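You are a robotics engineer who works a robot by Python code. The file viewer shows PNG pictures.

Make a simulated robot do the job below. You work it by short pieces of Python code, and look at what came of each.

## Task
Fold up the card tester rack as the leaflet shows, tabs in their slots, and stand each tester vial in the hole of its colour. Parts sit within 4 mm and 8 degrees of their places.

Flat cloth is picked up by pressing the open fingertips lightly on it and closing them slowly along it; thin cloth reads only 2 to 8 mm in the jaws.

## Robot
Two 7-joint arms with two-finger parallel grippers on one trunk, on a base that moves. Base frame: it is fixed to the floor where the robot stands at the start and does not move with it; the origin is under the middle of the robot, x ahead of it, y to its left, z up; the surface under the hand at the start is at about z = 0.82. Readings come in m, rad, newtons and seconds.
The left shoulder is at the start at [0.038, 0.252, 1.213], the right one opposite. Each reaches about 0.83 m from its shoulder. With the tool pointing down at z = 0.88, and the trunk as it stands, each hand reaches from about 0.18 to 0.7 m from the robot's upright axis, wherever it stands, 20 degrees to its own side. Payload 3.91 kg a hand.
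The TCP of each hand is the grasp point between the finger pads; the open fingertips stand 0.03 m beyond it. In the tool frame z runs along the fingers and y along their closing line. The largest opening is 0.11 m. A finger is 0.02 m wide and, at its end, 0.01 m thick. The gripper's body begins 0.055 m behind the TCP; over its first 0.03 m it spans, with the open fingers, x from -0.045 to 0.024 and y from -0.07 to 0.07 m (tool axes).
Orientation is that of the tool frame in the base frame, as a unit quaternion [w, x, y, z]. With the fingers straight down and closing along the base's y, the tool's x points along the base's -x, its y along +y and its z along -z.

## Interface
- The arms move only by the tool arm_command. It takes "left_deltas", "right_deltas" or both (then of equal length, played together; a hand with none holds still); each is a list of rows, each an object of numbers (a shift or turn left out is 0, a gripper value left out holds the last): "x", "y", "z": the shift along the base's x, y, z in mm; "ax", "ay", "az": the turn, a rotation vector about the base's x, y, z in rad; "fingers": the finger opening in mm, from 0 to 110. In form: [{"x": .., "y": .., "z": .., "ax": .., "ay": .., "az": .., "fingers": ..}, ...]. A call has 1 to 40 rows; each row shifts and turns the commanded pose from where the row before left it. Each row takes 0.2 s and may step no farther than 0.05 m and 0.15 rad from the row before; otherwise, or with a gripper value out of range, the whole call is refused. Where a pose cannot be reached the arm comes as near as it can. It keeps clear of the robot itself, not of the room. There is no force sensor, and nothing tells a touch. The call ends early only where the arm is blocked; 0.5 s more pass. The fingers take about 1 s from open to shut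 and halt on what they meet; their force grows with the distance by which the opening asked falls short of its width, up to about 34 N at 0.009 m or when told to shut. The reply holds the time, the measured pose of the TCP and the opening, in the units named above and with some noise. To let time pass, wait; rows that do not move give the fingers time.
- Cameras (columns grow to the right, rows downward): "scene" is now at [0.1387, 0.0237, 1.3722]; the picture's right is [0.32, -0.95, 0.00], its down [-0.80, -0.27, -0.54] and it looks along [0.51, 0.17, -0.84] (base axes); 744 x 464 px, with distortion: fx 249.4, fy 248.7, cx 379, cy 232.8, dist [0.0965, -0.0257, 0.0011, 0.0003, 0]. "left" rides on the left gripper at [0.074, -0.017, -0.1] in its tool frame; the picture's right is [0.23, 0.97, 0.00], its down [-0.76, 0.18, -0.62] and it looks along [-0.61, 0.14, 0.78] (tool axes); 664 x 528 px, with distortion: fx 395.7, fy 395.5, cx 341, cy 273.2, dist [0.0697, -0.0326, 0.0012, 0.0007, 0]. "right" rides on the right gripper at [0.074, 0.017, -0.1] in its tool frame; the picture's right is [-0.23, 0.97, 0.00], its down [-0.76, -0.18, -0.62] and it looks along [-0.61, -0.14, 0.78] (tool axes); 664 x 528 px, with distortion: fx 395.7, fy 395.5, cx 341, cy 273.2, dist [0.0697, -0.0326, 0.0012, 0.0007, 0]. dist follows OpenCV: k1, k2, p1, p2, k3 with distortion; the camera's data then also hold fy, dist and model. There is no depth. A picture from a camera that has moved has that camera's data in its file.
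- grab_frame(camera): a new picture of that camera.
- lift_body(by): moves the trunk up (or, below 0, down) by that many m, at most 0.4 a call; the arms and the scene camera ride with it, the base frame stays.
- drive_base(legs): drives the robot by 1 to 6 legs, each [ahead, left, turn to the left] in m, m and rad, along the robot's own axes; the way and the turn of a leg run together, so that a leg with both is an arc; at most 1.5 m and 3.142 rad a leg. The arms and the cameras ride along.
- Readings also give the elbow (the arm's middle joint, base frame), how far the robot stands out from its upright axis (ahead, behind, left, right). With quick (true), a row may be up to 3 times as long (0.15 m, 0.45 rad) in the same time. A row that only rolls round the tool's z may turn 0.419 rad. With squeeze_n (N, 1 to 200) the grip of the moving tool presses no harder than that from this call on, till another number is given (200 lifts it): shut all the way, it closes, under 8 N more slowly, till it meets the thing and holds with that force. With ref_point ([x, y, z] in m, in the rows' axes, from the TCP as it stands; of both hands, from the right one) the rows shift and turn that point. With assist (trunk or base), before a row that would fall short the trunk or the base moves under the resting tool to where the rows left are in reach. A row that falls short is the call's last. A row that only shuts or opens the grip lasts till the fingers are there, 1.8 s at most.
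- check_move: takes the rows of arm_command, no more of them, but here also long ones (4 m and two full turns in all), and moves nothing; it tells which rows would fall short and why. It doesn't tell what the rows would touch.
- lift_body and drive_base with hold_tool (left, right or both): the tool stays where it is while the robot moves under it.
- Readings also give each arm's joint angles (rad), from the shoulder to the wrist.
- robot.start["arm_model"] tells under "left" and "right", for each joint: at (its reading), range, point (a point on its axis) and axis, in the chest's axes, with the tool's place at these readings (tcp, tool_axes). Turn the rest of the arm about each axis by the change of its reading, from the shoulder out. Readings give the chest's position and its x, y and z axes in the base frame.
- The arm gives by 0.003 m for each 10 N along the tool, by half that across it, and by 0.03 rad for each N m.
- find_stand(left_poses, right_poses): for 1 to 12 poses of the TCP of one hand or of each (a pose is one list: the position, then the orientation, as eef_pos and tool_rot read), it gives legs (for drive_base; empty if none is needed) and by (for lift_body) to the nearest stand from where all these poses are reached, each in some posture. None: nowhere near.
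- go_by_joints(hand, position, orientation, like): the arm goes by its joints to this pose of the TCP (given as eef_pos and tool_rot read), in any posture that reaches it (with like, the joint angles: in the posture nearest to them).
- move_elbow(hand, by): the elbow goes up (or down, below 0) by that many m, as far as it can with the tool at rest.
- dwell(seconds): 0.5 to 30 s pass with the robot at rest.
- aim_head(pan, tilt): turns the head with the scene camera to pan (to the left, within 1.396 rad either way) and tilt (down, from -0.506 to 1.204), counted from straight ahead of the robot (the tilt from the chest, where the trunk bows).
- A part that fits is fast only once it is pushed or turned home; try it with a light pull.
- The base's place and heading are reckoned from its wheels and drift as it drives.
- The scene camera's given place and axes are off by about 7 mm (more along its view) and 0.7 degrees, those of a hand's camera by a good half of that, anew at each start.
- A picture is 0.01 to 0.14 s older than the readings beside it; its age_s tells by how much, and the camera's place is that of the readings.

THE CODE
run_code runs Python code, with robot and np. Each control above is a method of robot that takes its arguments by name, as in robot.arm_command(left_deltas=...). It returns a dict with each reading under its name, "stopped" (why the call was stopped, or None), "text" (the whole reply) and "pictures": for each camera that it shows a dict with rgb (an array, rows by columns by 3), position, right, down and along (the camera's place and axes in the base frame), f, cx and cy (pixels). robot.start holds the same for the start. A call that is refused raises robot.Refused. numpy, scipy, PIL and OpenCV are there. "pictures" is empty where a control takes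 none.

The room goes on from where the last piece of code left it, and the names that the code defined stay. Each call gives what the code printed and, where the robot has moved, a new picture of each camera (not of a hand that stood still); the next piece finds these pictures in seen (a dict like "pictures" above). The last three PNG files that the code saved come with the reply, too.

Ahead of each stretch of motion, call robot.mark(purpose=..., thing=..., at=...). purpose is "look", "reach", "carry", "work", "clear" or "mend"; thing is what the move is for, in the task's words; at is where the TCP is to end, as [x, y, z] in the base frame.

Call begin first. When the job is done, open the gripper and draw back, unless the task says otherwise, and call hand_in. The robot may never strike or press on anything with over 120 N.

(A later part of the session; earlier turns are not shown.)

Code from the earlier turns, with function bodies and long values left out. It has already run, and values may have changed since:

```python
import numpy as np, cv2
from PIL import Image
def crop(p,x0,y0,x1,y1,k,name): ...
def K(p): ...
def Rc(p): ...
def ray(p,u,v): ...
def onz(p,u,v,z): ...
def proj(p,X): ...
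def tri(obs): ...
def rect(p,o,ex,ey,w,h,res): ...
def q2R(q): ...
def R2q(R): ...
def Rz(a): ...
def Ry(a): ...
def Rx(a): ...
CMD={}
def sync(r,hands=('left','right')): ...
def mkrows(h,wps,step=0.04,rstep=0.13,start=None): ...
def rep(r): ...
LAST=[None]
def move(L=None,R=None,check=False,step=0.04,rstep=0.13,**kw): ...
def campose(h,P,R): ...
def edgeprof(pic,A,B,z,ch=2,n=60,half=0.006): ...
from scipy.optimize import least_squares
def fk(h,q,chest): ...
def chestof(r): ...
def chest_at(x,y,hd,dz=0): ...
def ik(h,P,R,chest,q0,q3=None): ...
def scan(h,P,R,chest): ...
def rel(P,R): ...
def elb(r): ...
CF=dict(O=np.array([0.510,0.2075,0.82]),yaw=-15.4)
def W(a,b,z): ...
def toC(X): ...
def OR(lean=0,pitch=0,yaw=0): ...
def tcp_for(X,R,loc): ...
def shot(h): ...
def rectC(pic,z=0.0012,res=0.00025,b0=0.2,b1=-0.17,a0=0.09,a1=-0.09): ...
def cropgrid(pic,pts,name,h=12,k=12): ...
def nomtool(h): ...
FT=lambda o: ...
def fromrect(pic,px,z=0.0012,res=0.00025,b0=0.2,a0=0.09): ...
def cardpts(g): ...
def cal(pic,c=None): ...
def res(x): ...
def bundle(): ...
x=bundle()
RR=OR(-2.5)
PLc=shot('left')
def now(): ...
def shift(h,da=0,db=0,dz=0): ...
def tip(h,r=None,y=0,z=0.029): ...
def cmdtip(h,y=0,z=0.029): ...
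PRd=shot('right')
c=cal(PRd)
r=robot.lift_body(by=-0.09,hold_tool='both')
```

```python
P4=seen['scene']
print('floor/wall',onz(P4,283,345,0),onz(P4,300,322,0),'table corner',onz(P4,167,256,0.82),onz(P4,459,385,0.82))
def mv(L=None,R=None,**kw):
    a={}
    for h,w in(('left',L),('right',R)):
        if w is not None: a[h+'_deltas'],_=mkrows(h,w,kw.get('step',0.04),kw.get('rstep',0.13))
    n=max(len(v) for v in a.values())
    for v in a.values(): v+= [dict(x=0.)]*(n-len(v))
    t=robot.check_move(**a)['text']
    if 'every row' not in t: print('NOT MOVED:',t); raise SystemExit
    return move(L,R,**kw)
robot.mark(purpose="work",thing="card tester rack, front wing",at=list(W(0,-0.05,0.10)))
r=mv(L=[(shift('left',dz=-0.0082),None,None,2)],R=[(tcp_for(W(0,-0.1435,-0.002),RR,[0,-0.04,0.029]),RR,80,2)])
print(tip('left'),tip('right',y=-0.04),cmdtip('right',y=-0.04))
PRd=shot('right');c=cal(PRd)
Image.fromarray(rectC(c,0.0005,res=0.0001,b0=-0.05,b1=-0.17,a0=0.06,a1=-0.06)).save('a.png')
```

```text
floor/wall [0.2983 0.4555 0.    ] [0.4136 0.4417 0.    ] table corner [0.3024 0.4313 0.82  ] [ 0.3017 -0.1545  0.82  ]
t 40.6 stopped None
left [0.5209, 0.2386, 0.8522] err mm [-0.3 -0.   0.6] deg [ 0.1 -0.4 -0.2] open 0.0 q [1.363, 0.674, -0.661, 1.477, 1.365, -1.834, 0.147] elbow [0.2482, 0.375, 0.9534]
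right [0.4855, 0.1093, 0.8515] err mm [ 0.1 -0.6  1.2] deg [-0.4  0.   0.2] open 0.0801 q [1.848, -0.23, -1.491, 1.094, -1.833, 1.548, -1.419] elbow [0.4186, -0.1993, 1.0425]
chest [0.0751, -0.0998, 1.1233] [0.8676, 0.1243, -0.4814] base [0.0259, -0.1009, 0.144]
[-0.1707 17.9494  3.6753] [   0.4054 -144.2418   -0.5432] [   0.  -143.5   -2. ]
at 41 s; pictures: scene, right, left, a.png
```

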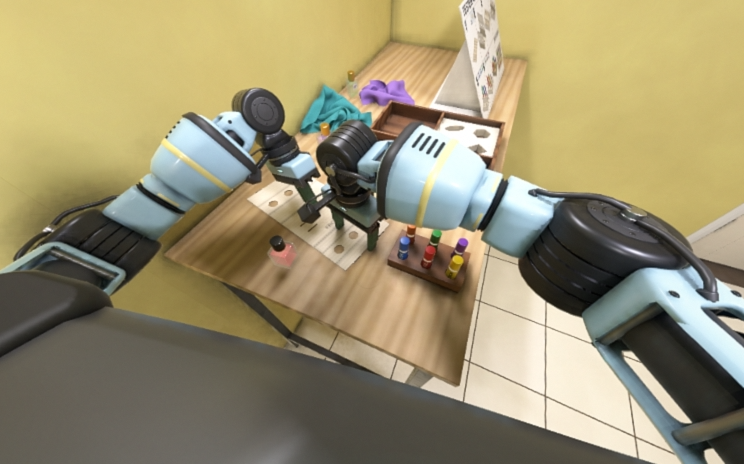

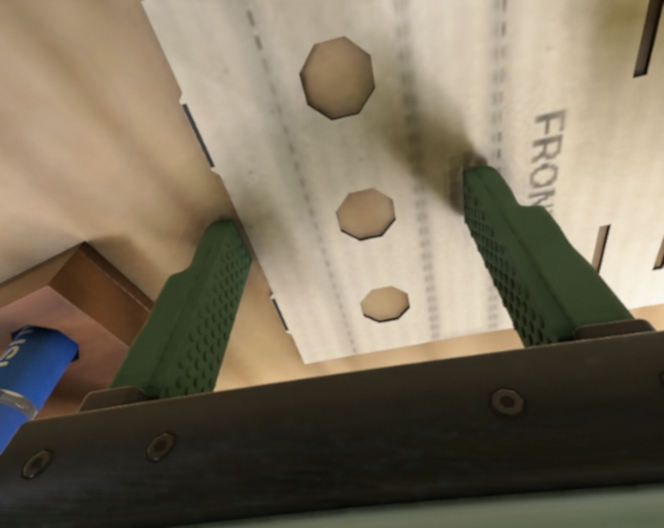

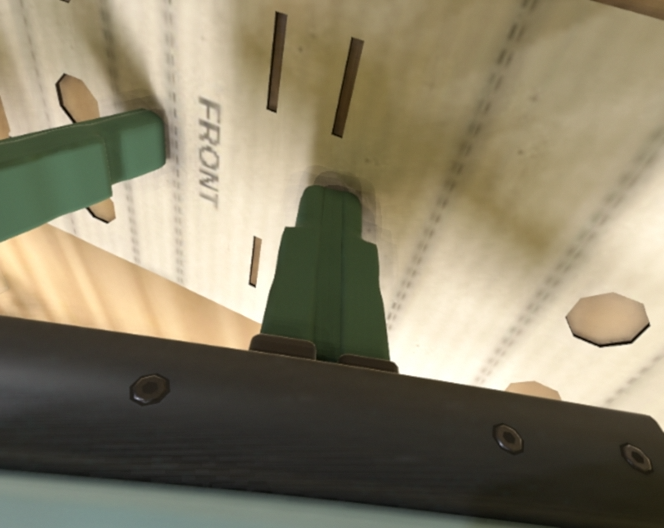

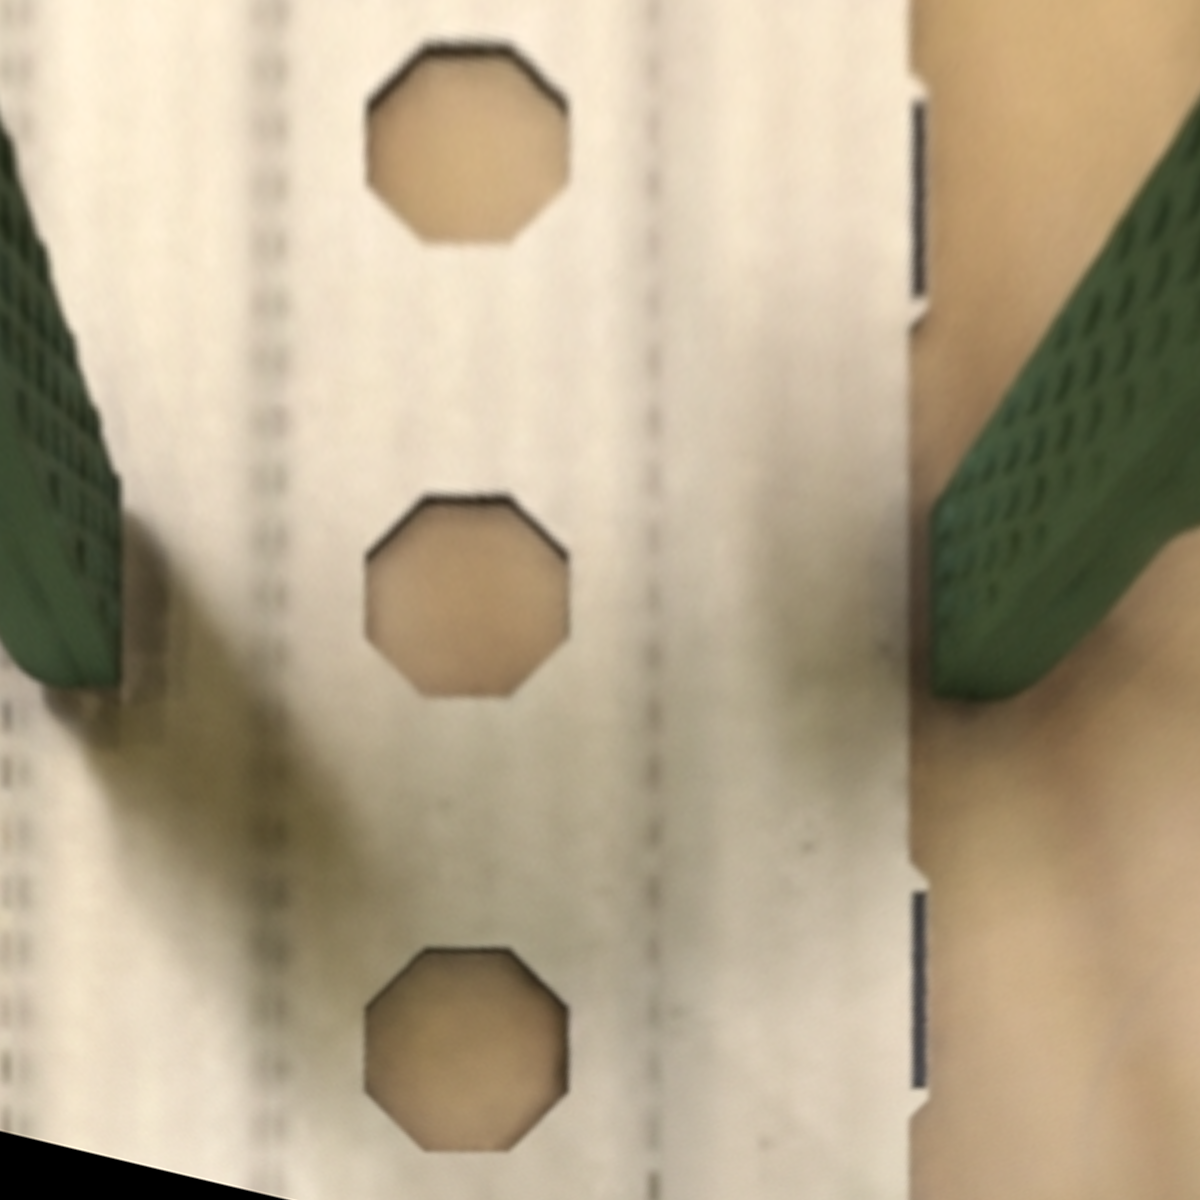

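```python
def rp(b,z,R=None,o=0.08,a=0): 
    R=R or RR; return tcp_for(W(a,b*1e-3,z*1e-3),R,[0,-o/2,0.029])
r=mv(L=[(shift('left',dz=-0.0012),None,None,1)],R=[(rp(-143.5,-2.4),RR,None,1),(rp(-139.6,-2.4),RR,None,3)])
print(tip('left'),tip('right',y=-0.04),cmdtip('right',y=-0.04))
A1=shot('right')
r=mv(R=[(rp(-139.3,2),RR,None,2),(rp(-138.7,7),RR,None,2),(rp(-137.7,13),RR,None,2)])
print(tip('left'),tip('right',y=-0.04),cmdtip('right',y=-0.04))
A2=shot('right')
Image.fromarray(np.hstack([A1['rgb'][:400,100:500],A2['rgb'][:400,100:500]])).resize((1600,800),Image.BICUBIC).save('a.png')
```

```text
t 41.7 stopped None
left [0.5205, 0.2384, 0.8519] err mm [-0.7 -0.2  1.5] deg [ 0.1 -0.4 -0.3] open 0.0 q [1.372, 0.688, -0.693, 1.477, 1.382, -1.81, 0.15] elbow [0.2447, 0.3784, 0.9581]
right [0.4861, 0.1123, 0.8515] err mm [-0.4 -1.3  1.6] deg [-0.7  0.2  0.4] open 0.081 q [1.847, -0.246, -1.494, 1.065, -1.831, 1.55, -1.431] elbow [0.415, -0.1927, 1.0454]
chest [0.0734, -0.1002, 1.1238] [0.8686, 0.1245, -0.4797] base [0.0259, -0.1009, 0.144]
[-0.5134 17.6509  3.3747] [   0.2245 -141.3787   -0.301 ] [   0.  -139.6   -2.4]
t 43.1 stopped None
left [0.5204, 0.2391, 0.8519] err mm [-0.8  0.5  1.5] deg [ 0.3 -0.3 -0.2] open 0.0 q [1.372, 0.689, -0.693, 1.477, 1.382, -1.81, 0.15] elbow [0.2447, 0.3784, 0.9581]
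right [0.486, 0.1129, 0.8638] err mm [-1.  -2.5 -1.5] deg [-0.3  0.1  0.2] open 0.0809 q [1.866, -0.246, -1.478, 1.077, -1.82, 1.562, -1.422] elbow [0.4151, -0.1938, 1.0508]
chest [0.0734, -0.1, 1.1238] [0.8685, 0.1245, -0.4797] base [0.0259, -0.1009, 0.144]
[-0.8578 18.3951  3.3361] [  -0.1436 -140.5874   11.6901] [  -0.  -137.7   13. ]
at 43 s; pictures: scene, right, a.png
```

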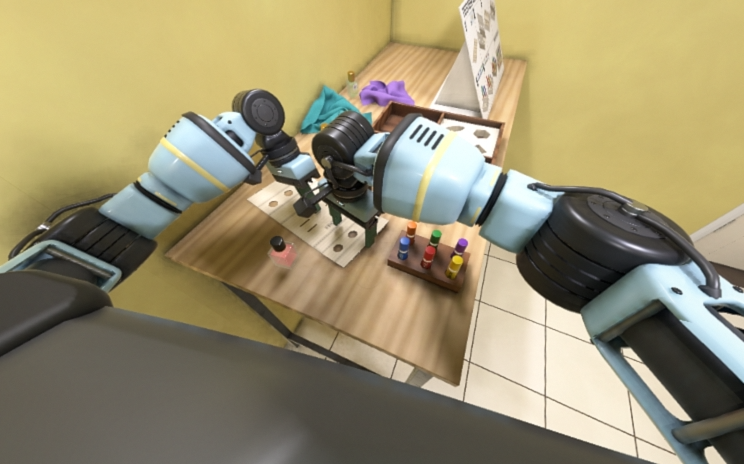

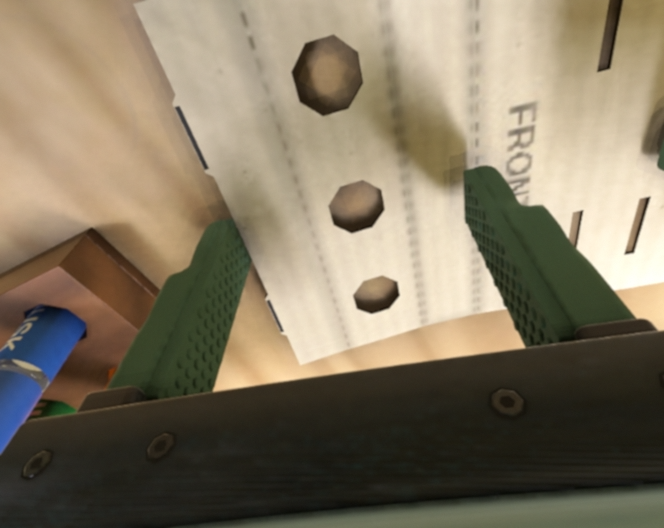

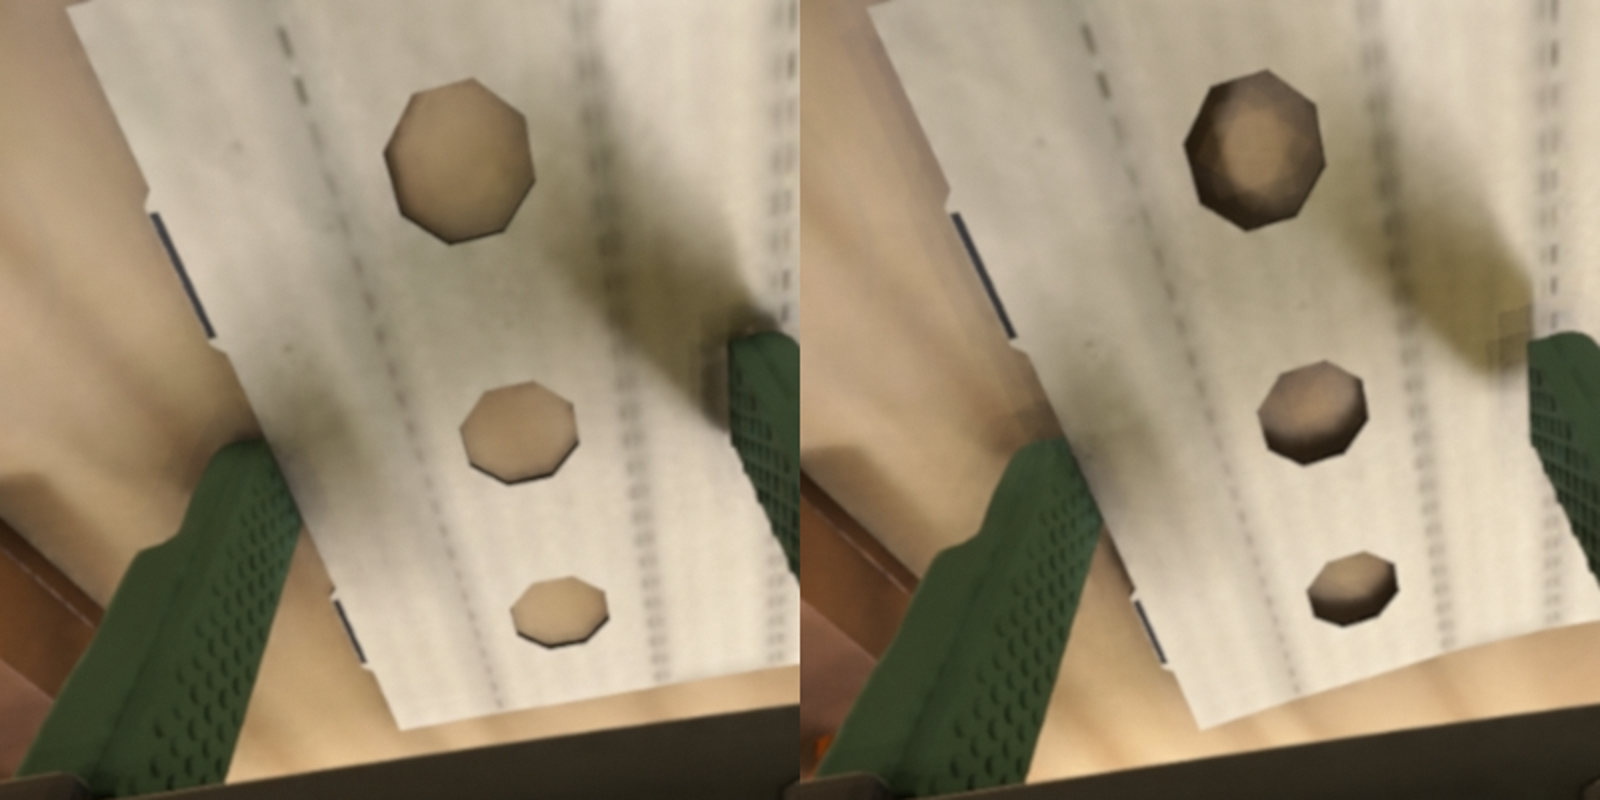

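```python
def arc(th,Rr,lean,o=0.08,sg=-1,under=1.5):
    R=OR(lean); b=sg*(51.4+Rr*np.cos(np.radians(th))); z=0.5+Rr*np.sin(np.radians(th))
    return (tcp_for(W(0,b*1e-3,z*1e-3),R,[0,sg*o/2,0.029-under*1e-3]),R,None)
w=[arc(14,87.3,-5)+(2,),arc(19,87.3,-8)+(1,),arc(24,87.3,-11)+(1,),arc(29,87.3,-14)+(1,),arc(34,87.3,-17,under=2.5)+(1,),arc(40,87.3,-20,under=4)+(1,)]
r=mv(R=w)
print(tip('left'),tip('right',y=-0.04),cmdtip('right',y=-0.04))
```

```text
t 45.0 stopped None
left [0.5199, 0.2401, 0.8537] err mm [-1.3  1.5  3.3] deg [ 0.2 -0.4 -0.2] open 0.0 q [1.372, 0.689, -0.693, 1.477, 1.382, -1.812, 0.15] elbow [0.2447, 0.3784, 0.9581]
right [0.4891, 0.1246, 0.9153] err mm [-0.5 -0.3 -0.1] deg [ 0.3 -0.   0.1] open 0.0799 q [1.871, -0.087, -1.389, 1.368, -1.899, 1.379, -1.309] elbow [0.4394, -0.2433, 1.0553]
chest [0.0741, -0.0994, 1.1239] [0.8685, 0.1243, -0.4798] base [0.0259, -0.1008, 0.144]
[-1.5432 19.1794  5.1543] [  -0.4159 -117.0467   52.6008] [  -0.     -116.9076   52.8566]
at 45 s; pictures: scene, right
```

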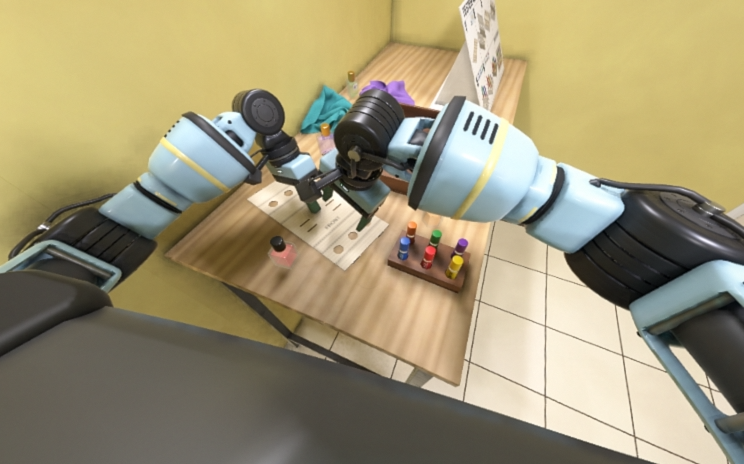

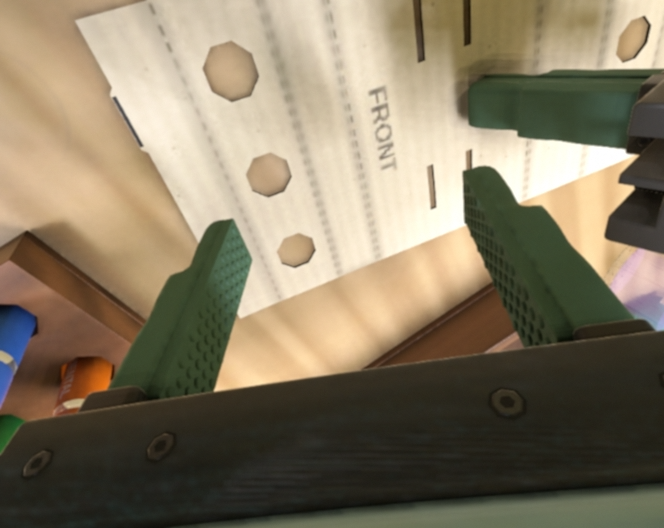

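```python
PLe=shot('left');PRe=shot('right')
def mark_model(im,res=0.00025,b0=0.2,a0=0.09):
    d=cardpts(x[16:25]);im=im.copy()
    for n,(a,b) in d.items(): cv2.drawMarker(im,(int(round((b0-b)/res)),int(round((a0-a)/res))),(255,0,0),cv2.MARKER_CROSS,12,1)
    return im
Image.fromarray(np.vstack([mark_model(rectC(cal(PLe),0.0005)),mark_model(rectC(cal(PRe),0.0005))])).save('a.png')
print(LAST[0]['text'])
```

```text
time_s: 45.0
left_eef_pos: [0.5199, 0.2401, 0.8537]
left_tool_rot: [-0.023, 0.135, 0.973, -0.187]
left_opening: 0.0
left_joint angles: [1.372, 0.689, -0.693, 1.477, 1.382, -1.812, 0.15]
left_elbow: [0.2447, 0.3784, 0.9581]
right_eef_pos: [0.4891, 0.1246, 0.9153]
right_tool_rot: [0.023, 0.132, 0.975, 0.175]
right_opening: 0.0799
right_joint angles: [1.871, -0.087, -1.389, 1.368, -1.899, 1.379, -1.309]
right_elbow: [0.4394, -0.2433, 1.0553]
right joints allow a turn about the tool's z of: [4.363, -1.745]
trunk travel left (down, up): [-0.378, 0.136]
robot x, y, heading: [0.0259, -0.1008, 0.144]
stands out: [0.623, 0.299, 0.529, 0.312]
chest position: [0.0741, -0.0994, 1.1239]
chest axes: [[0.8685, 0.1243, -0.4798], [-0.1417, 0.9899, 0.0], [0.475, 0.068, 0.8774]]
head pan, tilt: [0.251, 0.948]
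at 45 s; pictures: a.png
```

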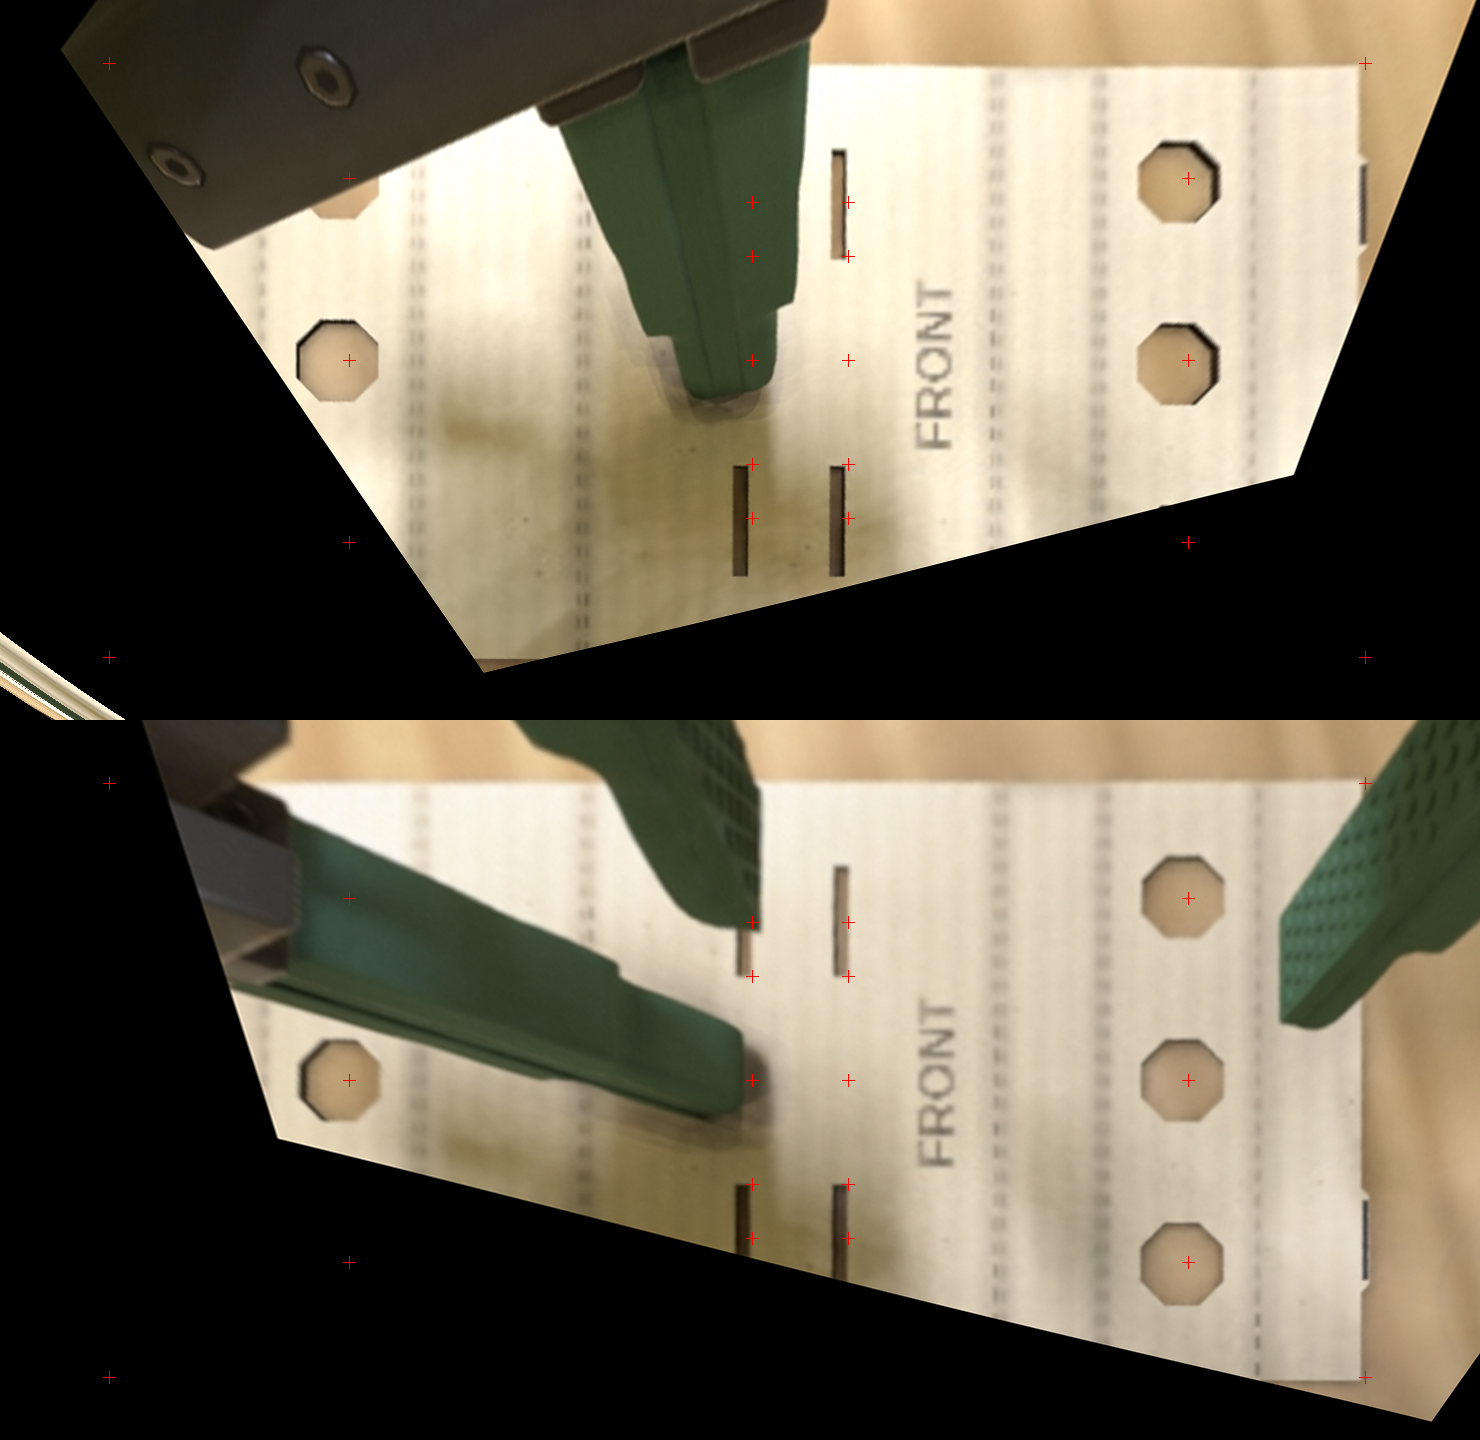

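```python
r=LAST[0]
print(PLe['position'],campose('left',r['left_eef_pos'],q2R(r['left_tool_rot']))['position'],[shot('left')['position'] for _ in range(3)])
print(fk('left',r['left_joint angles'],chestof(r))[0])
def blob(pic,X,rad,z=None,res=0.0002):
    """centre of the dark hole/slot near X (card frame) in a horizontal plane"""
    R=Rz(CF['yaw']);ra,rb=rad
    im=rect(pic,W(X[0]+ra,X[1]+rb,X[2]),R.apply([0,-1,0]),R.apply([-1,0,0]),2*rb,2*ra,res)[...,2].astype(float)
    bg=np.median(np.r_[im[0],im[-1],im[:,0],im[:,-1]]);lo=np.percentile(im,8)
    m=(im<bg-0.35*(bg-lo)).astype(np.uint8);n,lab,st,ce=cv2.connectedComponentsWithStats(m);k=1+np.argmax(st[1:,4])
    return np.array([X[0]+ra-ce[k][1]*res,X[1]+rb-ce[k][0]*res,X[2]])
D=cardpts(x[16:25])
def pnp(pic,names):
    c=cal(pic);uv=[];X=[]
    for n in names:
        g=blob(c,[*D[n],0.0008],(0.018,0.007) if n[0]=='s' else (0.015,0.015));uv.append(proj(c,W(*g))[0]);X.append([*D[n],0])
    f=lambda v:(proj(c,np.array([W(*(Rz(v[3]).apply(x_)+v[:3])) for x_ in X]))-np.array(uv)).ravel()
    o=least_squares(f,np.zeros(4),x_scale=[.001,.001,.001,.1]);return np.r_[o.x[:3]*1e3,o.x[3]].round(2),np.abs(o.fun).max().round(2)
for q in(PLc,PLe): print(toC(cal(q)['position'])*1e3,pnp(q,['hB0','sBm','sFm','sF1']))
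print(pnp(PRe,['hB0','hF0','hFm','hF1','sF1']))
Image.fromarray(PLe['rgb']).save('a.png')
```

```text
[0.4543 0.2799 0.9516] [0.4539 0.2807 0.9525] [array([0.4543, 0.2799, 0.9516]), array([0.4543, 0.2799, 0.9516]), array([0.4543, 0.2799, 0.9516])]
[0.52   0.2392 0.8525]
[-71.4717  52.433  125.1667] (array([0.43, 0.87, 1.49, 0.07]), np.float64(1.25))
[-72.2479  54.7838 122.8025] (array([-0.71,  2.84,  0.84, -0.29]), np.float64(0.98))
(array([-0.36,  1.45,  1.53, -0.05]), np.float64(0.49))
at 45 s; pictures: a.png
```

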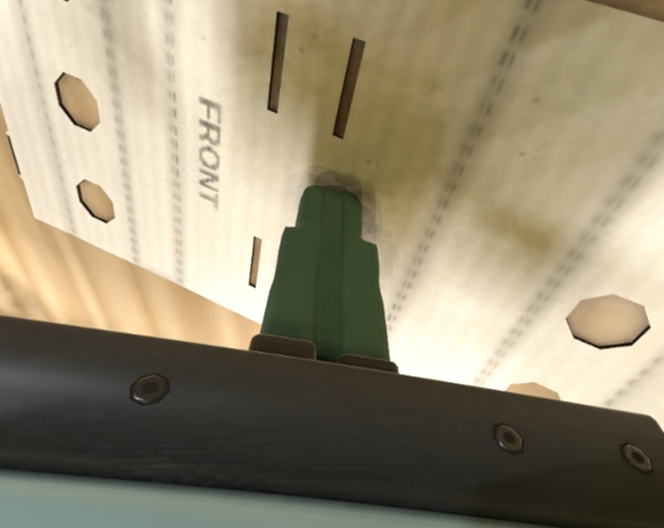

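```python
def pt(b,z,R,loc,a=0): return tcp_for(W(a*1e-3,b*1e-3,z*1e-3),R,np.array(loc)*1e-3)
FARC=lambda o,sg=-1:[-10,sg*o/2,29]; NEARC=lambda o,sg=-1:[10,sg*o/2,29]
R0=OR(-3.5,0,3)
appr=[(pt(-143.5,8,R0,FARC(60),10),R0,60,3),(pt(-143.2,-2.4,R0,FARC(60),10),R0,60,2)]
for sgn in(1,-1):
    R1=OR(-3.5,24*sgn,3);R2=OR(-25,24*sgn,0);R3=OR(-38,10*sgn,0)
    move(R=appr+[(pt(-138,9,R1,FARC(60),10),R1,60),(pt(-125,25,R2,NEARC(60),-10),R2,60),(pt(-46,20,R3,NEARC(60),-10),R3,60)],check=True)
robot.mark(purpose="mend",thing="card tester rack, front wing",at=list(appr[-1][0]))
r=mv(R=appr)
PRd=shot('right');c=cal(PRd)
Image.fromarray(rectC(c,0.0005,res=0.0001,b0=-0.05,b1=-0.17,a0=0.06,a1=-0.06)).save('a.png')
print(tip('right',y=-0.03),cmdtip('right',y=-0.03))
```

```text
15 rows every row is in reach
15 rows every row is in reach
t 46.2 stopped None
left [0.5199, 0.24, 0.8538] err mm [-1.3  1.4  3.4] deg [ 0.2 -0.5 -0.2] open 0.0 q [1.372, 0.689, -0.693, 1.477, 1.382, -1.81, 0.15] elbow [0.2447, 0.3784, 0.9581]
right [0.4805, 0.0998, 0.8525] err mm [-0.6 -0.1  2.5] deg [0.1 0.1 0.2] open 0.0599 q [1.845, -0.175, -1.501, 1.19, -1.824, 1.527, -1.428] elbow [0.4265, -0.2163, 1.0439]
chest [0.0739, -0.0996, 1.124] [0.8686, 0.1244, -0.4796] base [0.0259, -0.1008, 0.144]
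[  -0.5552 -143.9213    0.0914] [   0.0137 -143.7234   -2.4   ]
at 46 s; pictures: scene, right, a.png
```

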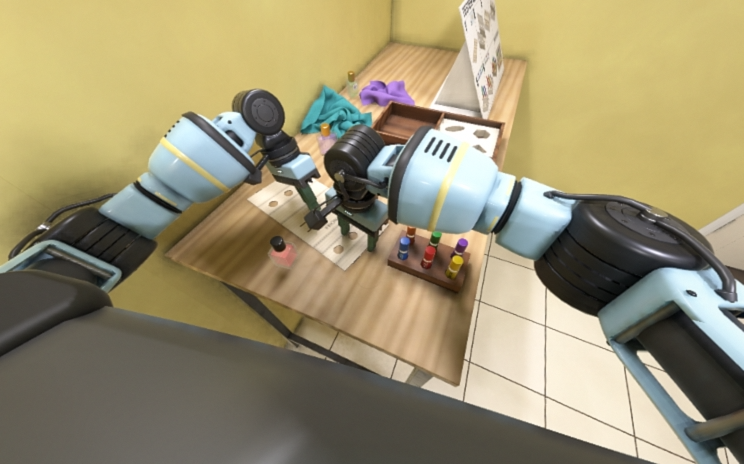

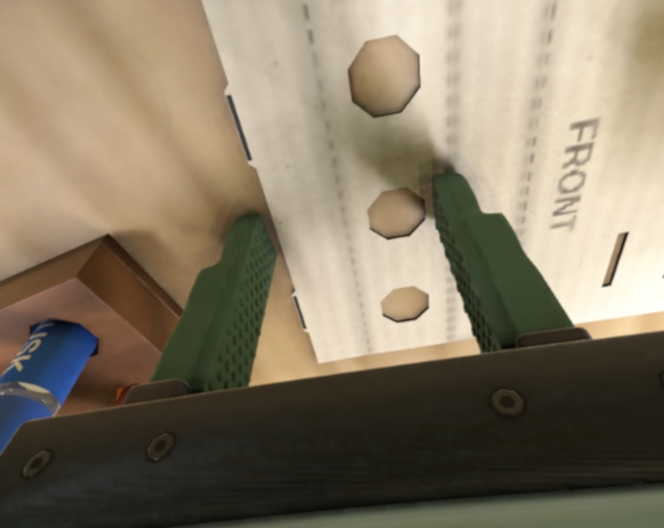

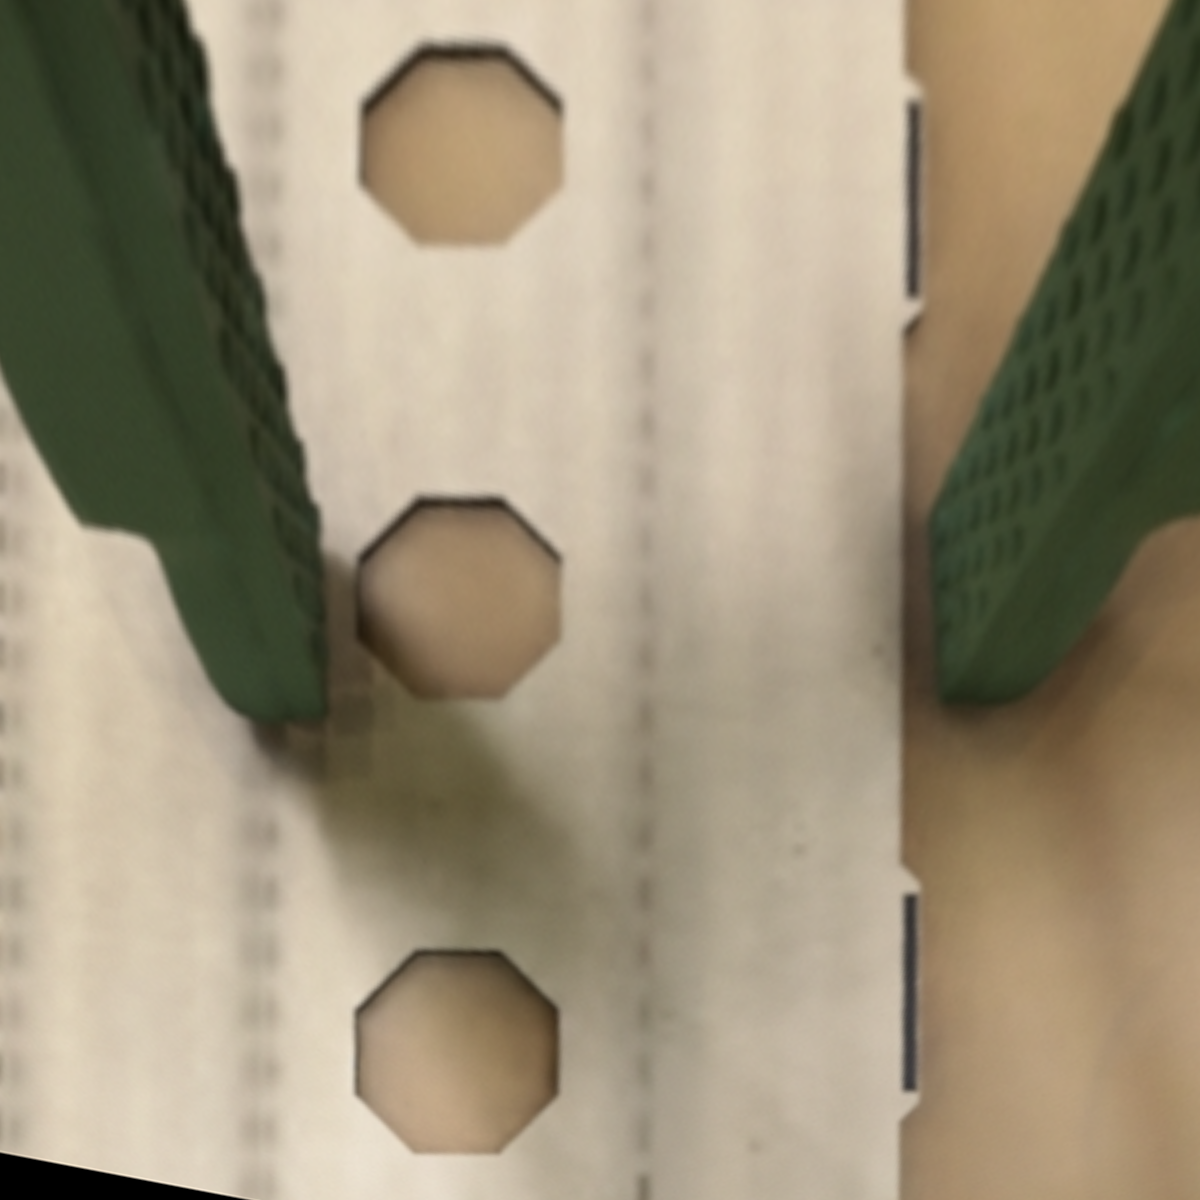

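```python
robot.mark(purpose="work",thing="card tester rack, front wing",at=list(W(0,-0.03,0.06)))
w=[(pt(-138.3,-2.0,R0,FARC(60),10),R0,None,3)]
for i,ph in enumerate([4,8,13,18,24]):
    R1=OR(-3.5,ph,3); w.append((pt(-138.3+0.2*(i+1),-1.2+0.3*i+20*np.sin(np.radians(ph)),R1,FARC(60),10),R1,None,1))
r=mv(R=w)
A1=shot('right');crop(A1,120,60,480,400,4,'a.png')
```

```text
t 48.2 stopped None
left [0.5198, 0.2403, 0.8537] err mm [-1.4  1.7  3.3] deg [ 0.2 -0.4 -0.1] open 0.0 q [1.372, 0.689, -0.693, 1.477, 1.382, -1.812, 0.15] elbow [0.2445, 0.3765, 0.9574]
right [0.471, 0.1082, 0.8523] err mm [-1.1 -0.1 -1.7] deg [-0.4  0.3  0. ] open 0.0607 q [1.927, -0.258, -1.693, 1.333, -2.089, 1.578, -1.14] elbow [0.4176, -0.1862, 1.0657]
chest [0.074, -0.0996, 1.1239] [0.8686, 0.1245, -0.4797] base [0.0259, -0.1008, 0.144]
at 48 s; pictures: scene, right, a.png
```

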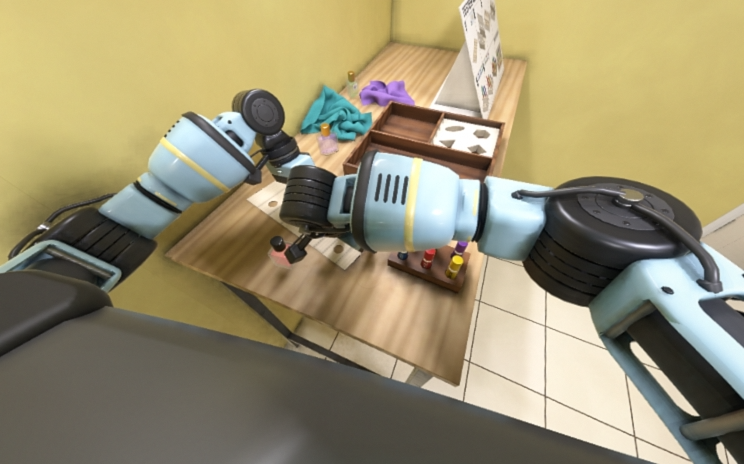

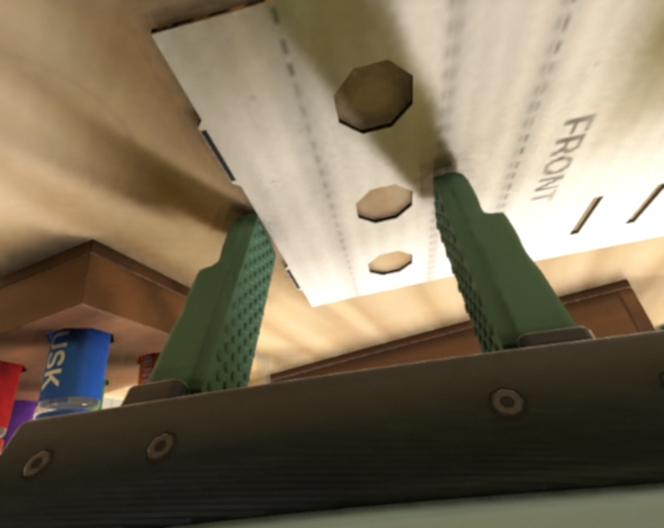

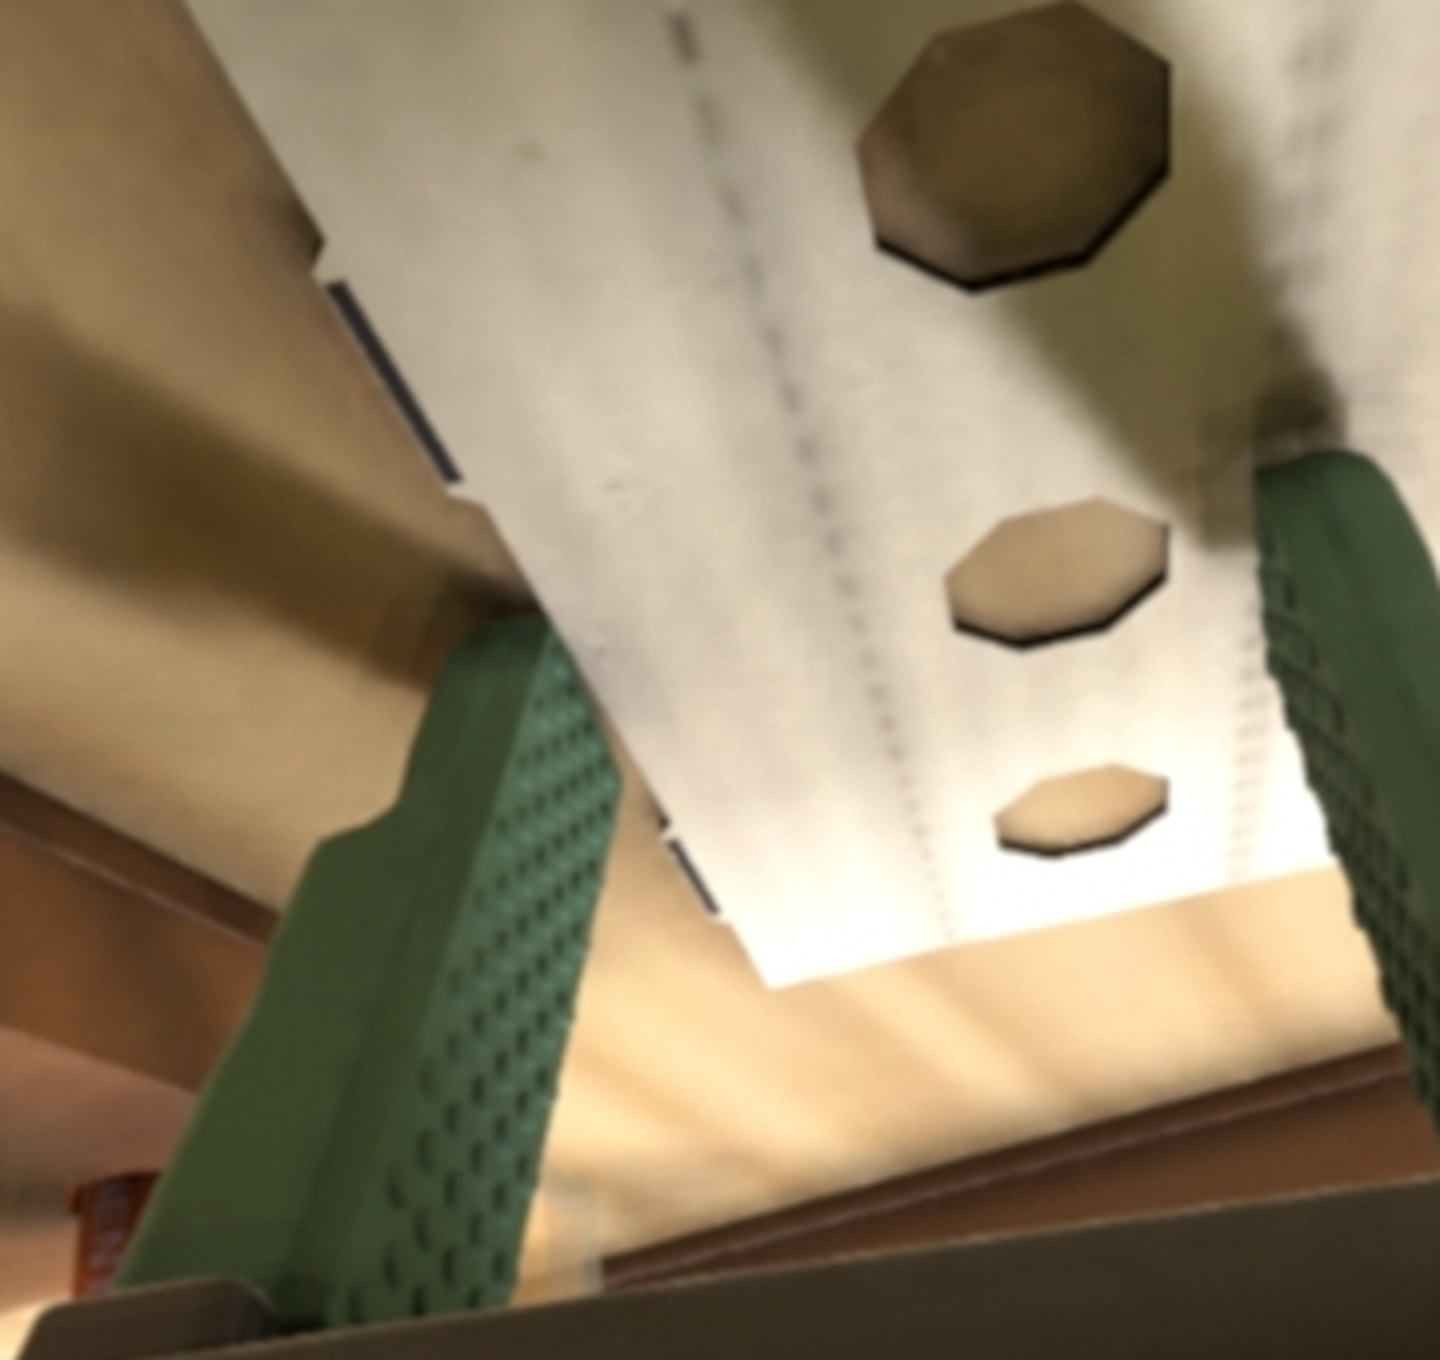

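```python
LB=[41.8,38.9,41.2];LF=[25.6,38.5,25.4];HB=51.4;WA=74.3
def chain(sg,th,z0=0.5):
    L=LB if sg>0 else LF;P=[np.array([sg*HB,z0])];psi=0;ds=[]
    for l,t in zip(L,th):
        psi+=np.radians(t);d=np.array([sg*np.cos(psi),np.sin(psi)]);P.append(P[-1]+l*d);ds.append(d)
    return P,ds
def cpt(name,st):
    """name: (sg,k,a[,frac]) k=0..3 hinge index / tip; st=(da,db,dyaw,F1,F2,F3,B1,B2,B3)"""
    sg,k,a=name[:3]
    if sg==0: bz=np.array([k,0.5])
    else:
        P,ds=chain(sg,st[3:6] if sg<0 else st[6:9]);bz=P[k]
        if len(name)>3: bz=bz+ds[min(k,2)]*name[3]
    v=Rz(st[2]).apply([a,bz[0],bz[1]])+[st[0],st[1],0]
    return W(*(v*1e-3))
def fitcard(obs,st0,free,prior=None):
    st0=np.array(st0,float)
    def f(v):
        st=st0.copy();st[free]=v
        return np.r_[np.concatenate([proj(cal(pc),cpt(n,st))[0]-uv for pc,n,uv in obs]),(v-st0[free])*0.01]
    o=least_squares(f,st0[free]);st=st0.copy();st[free]=o.x
    print('state',st.round(1),'res',o.fun[:2*len(obs)].round(1));return st
def overlay(pic,st,name=None,k=2,box=None):
    c=cal(pic);im=cv2.resize(pic['rgb'],None,fx=k,fy=k,interpolation=cv2.INTER_CUBIC)
    def ln(A,B,col):
        X=np.linspace(A,B,12);X=X[(X-c['position'])@c['along']>0.03]
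        if len(X)>1:
            uv=(proj(c,X)+0.5)*k-0.5
            if np.abs(uv).max()<5000: cv2.polylines(im,[np.round(uv).astype(np.int32)],False,col,1,cv2.LINE_AA)
    for sg in(-1,1):
        for j in range(4):
            ln(cpt((sg,j,-WA),st),cpt((sg,j,WA),st),(255,0,0))
            if j<3:
                for a in(-WA,WA): ln(cpt((sg,j,a),st),cpt((sg,j+1,a),st),(0,0,255))
        for a in(-45.5,0,45.5):
            ps=[cpt((sg,1,a+11.1*np.cos(t),19.4+11.1*np.sin(t)),st) for t in np.radians(22.5+45*np.arange(9))]
            for i in range(8): ln(ps[i],ps[i+1],(0,200,0))
        for a in(-39.6,39.6): ln(cpt((0,sg*12.05,a-13.6),st),cpt((0,sg*12.05,a+13.6),st),(255,0,255))
    for a in(-WA,WA): ln(cpt((0,-HB,a),st),cpt((0,HB,a),st),(0,0,255))
    if box: im=im[box[1]*k:box[3]*k,box[0]*k:box[2]*k]
    if name: Image.fromarray(im).save(name)
    return im
st=fitcard([(A1,(-1,3,-WA),(151.5,32.5)),(A1,(-1,3,WA),(312,306.5)),(A1,(-1,1,-45.5,19.4),(374,94)),(A1,(-1,1,0,19.4),(384,202)),(A1,(-1,1,45.5,19.4),(390,262)),(A1,(0,-12.05,39.6),(587,215))],np.zeros(9),[0,1,2,4,5])
overlay(A1,st,'a.png');print(chain(-1,st[3:6])[0])
r=LAST[0]
for loc in([10,-30.35,29],[-10,-30.35,29],[10,30.35,29]): print(toC(np.array(r['right_eef_pos'])+q2R(r['right_tool_rot']).apply(np.array(loc)*1e-3))*1e3)
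```

```text
state [-0.5  2.9  0.2  0.  -1.6  8.7  0.   0.   0. ] res [-0.9 -0.3  1.1  0.4  0.5  1.2  0.9 -0.9  0.9 -1.4 -1.5  0.7]
[array([-51.4,   0.5]), array([-77. ,   0.5]), array([-115.4848,   -0.5817]), array([-140.6911,    2.549 ])]
[  -9.3934 -138.7998   -1.4198]
[   8.8988 -138.2606    6.6489]
[-12.5805 -78.267    1.7604]
at 48 s; pictures: a.png
```

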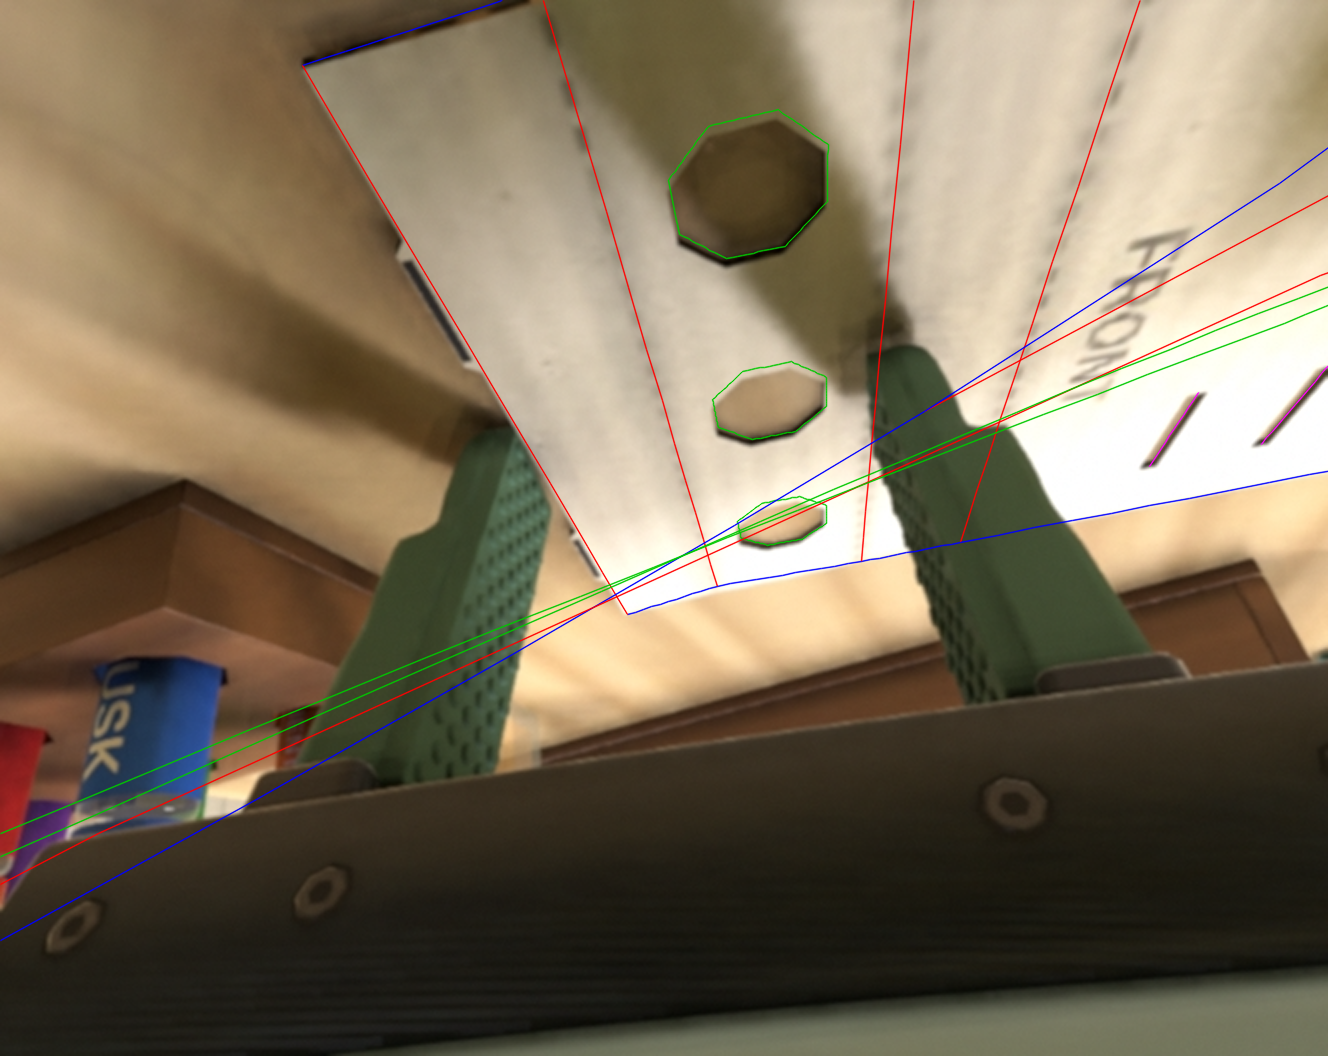

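```python
def arc2(th,Rr,lean,pitch,yaw,o=60,sg=-1,h1=49.4,under=2.6,a=-10):
    R=OR(lean,pitch,yaw); b=sg*(h1+Rr*np.cos(np.radians(th))); z=0.5+Rr*np.sin(np.radians(th))
    return (pt(b,z,R,[10,sg*o/2,29-under],a),R,None,1)
w=[arc2(4.5,87,-5,24,2.5),arc2(8,86,-8,24,2),arc2(13,84.5,-13,24,1),arc2(18,82.5,-18,24,0),arc2(24,80,-24,24,0),arc2(30,77,-28,22,0)]
r=mv(R=w)
A1=shot('right');A2=shot('left')
Image.fromarray(A2['rgb']).save('a.png')
```

```text
t 50.6 stopped None
left [0.5198, 0.2402, 0.8537] err mm [-1.4  1.6  3.3] deg [ 0.2 -0.4 -0.1] open 0.0 q [1.375, 0.689, -0.691, 1.48, 1.384, -1.815, 0.154] elbow [0.2479, 0.3797, 0.958]
right [0.4743, 0.1155, 0.8996] err mm [-1.4  0.9 -0. ] deg [0.  0.  0.2] open 0.0599 q [1.922, -0.068, -1.6, 1.648, -2.314, 1.395, -0.86] elbow [0.4419, -0.2464, 1.0608]
chest [0.0748, -0.0997, 1.1219] [0.8674, 0.1242, -0.4818] base [0.0259, -0.1008, 0.144]
at 51 s; pictures: scene, right, a.png
```

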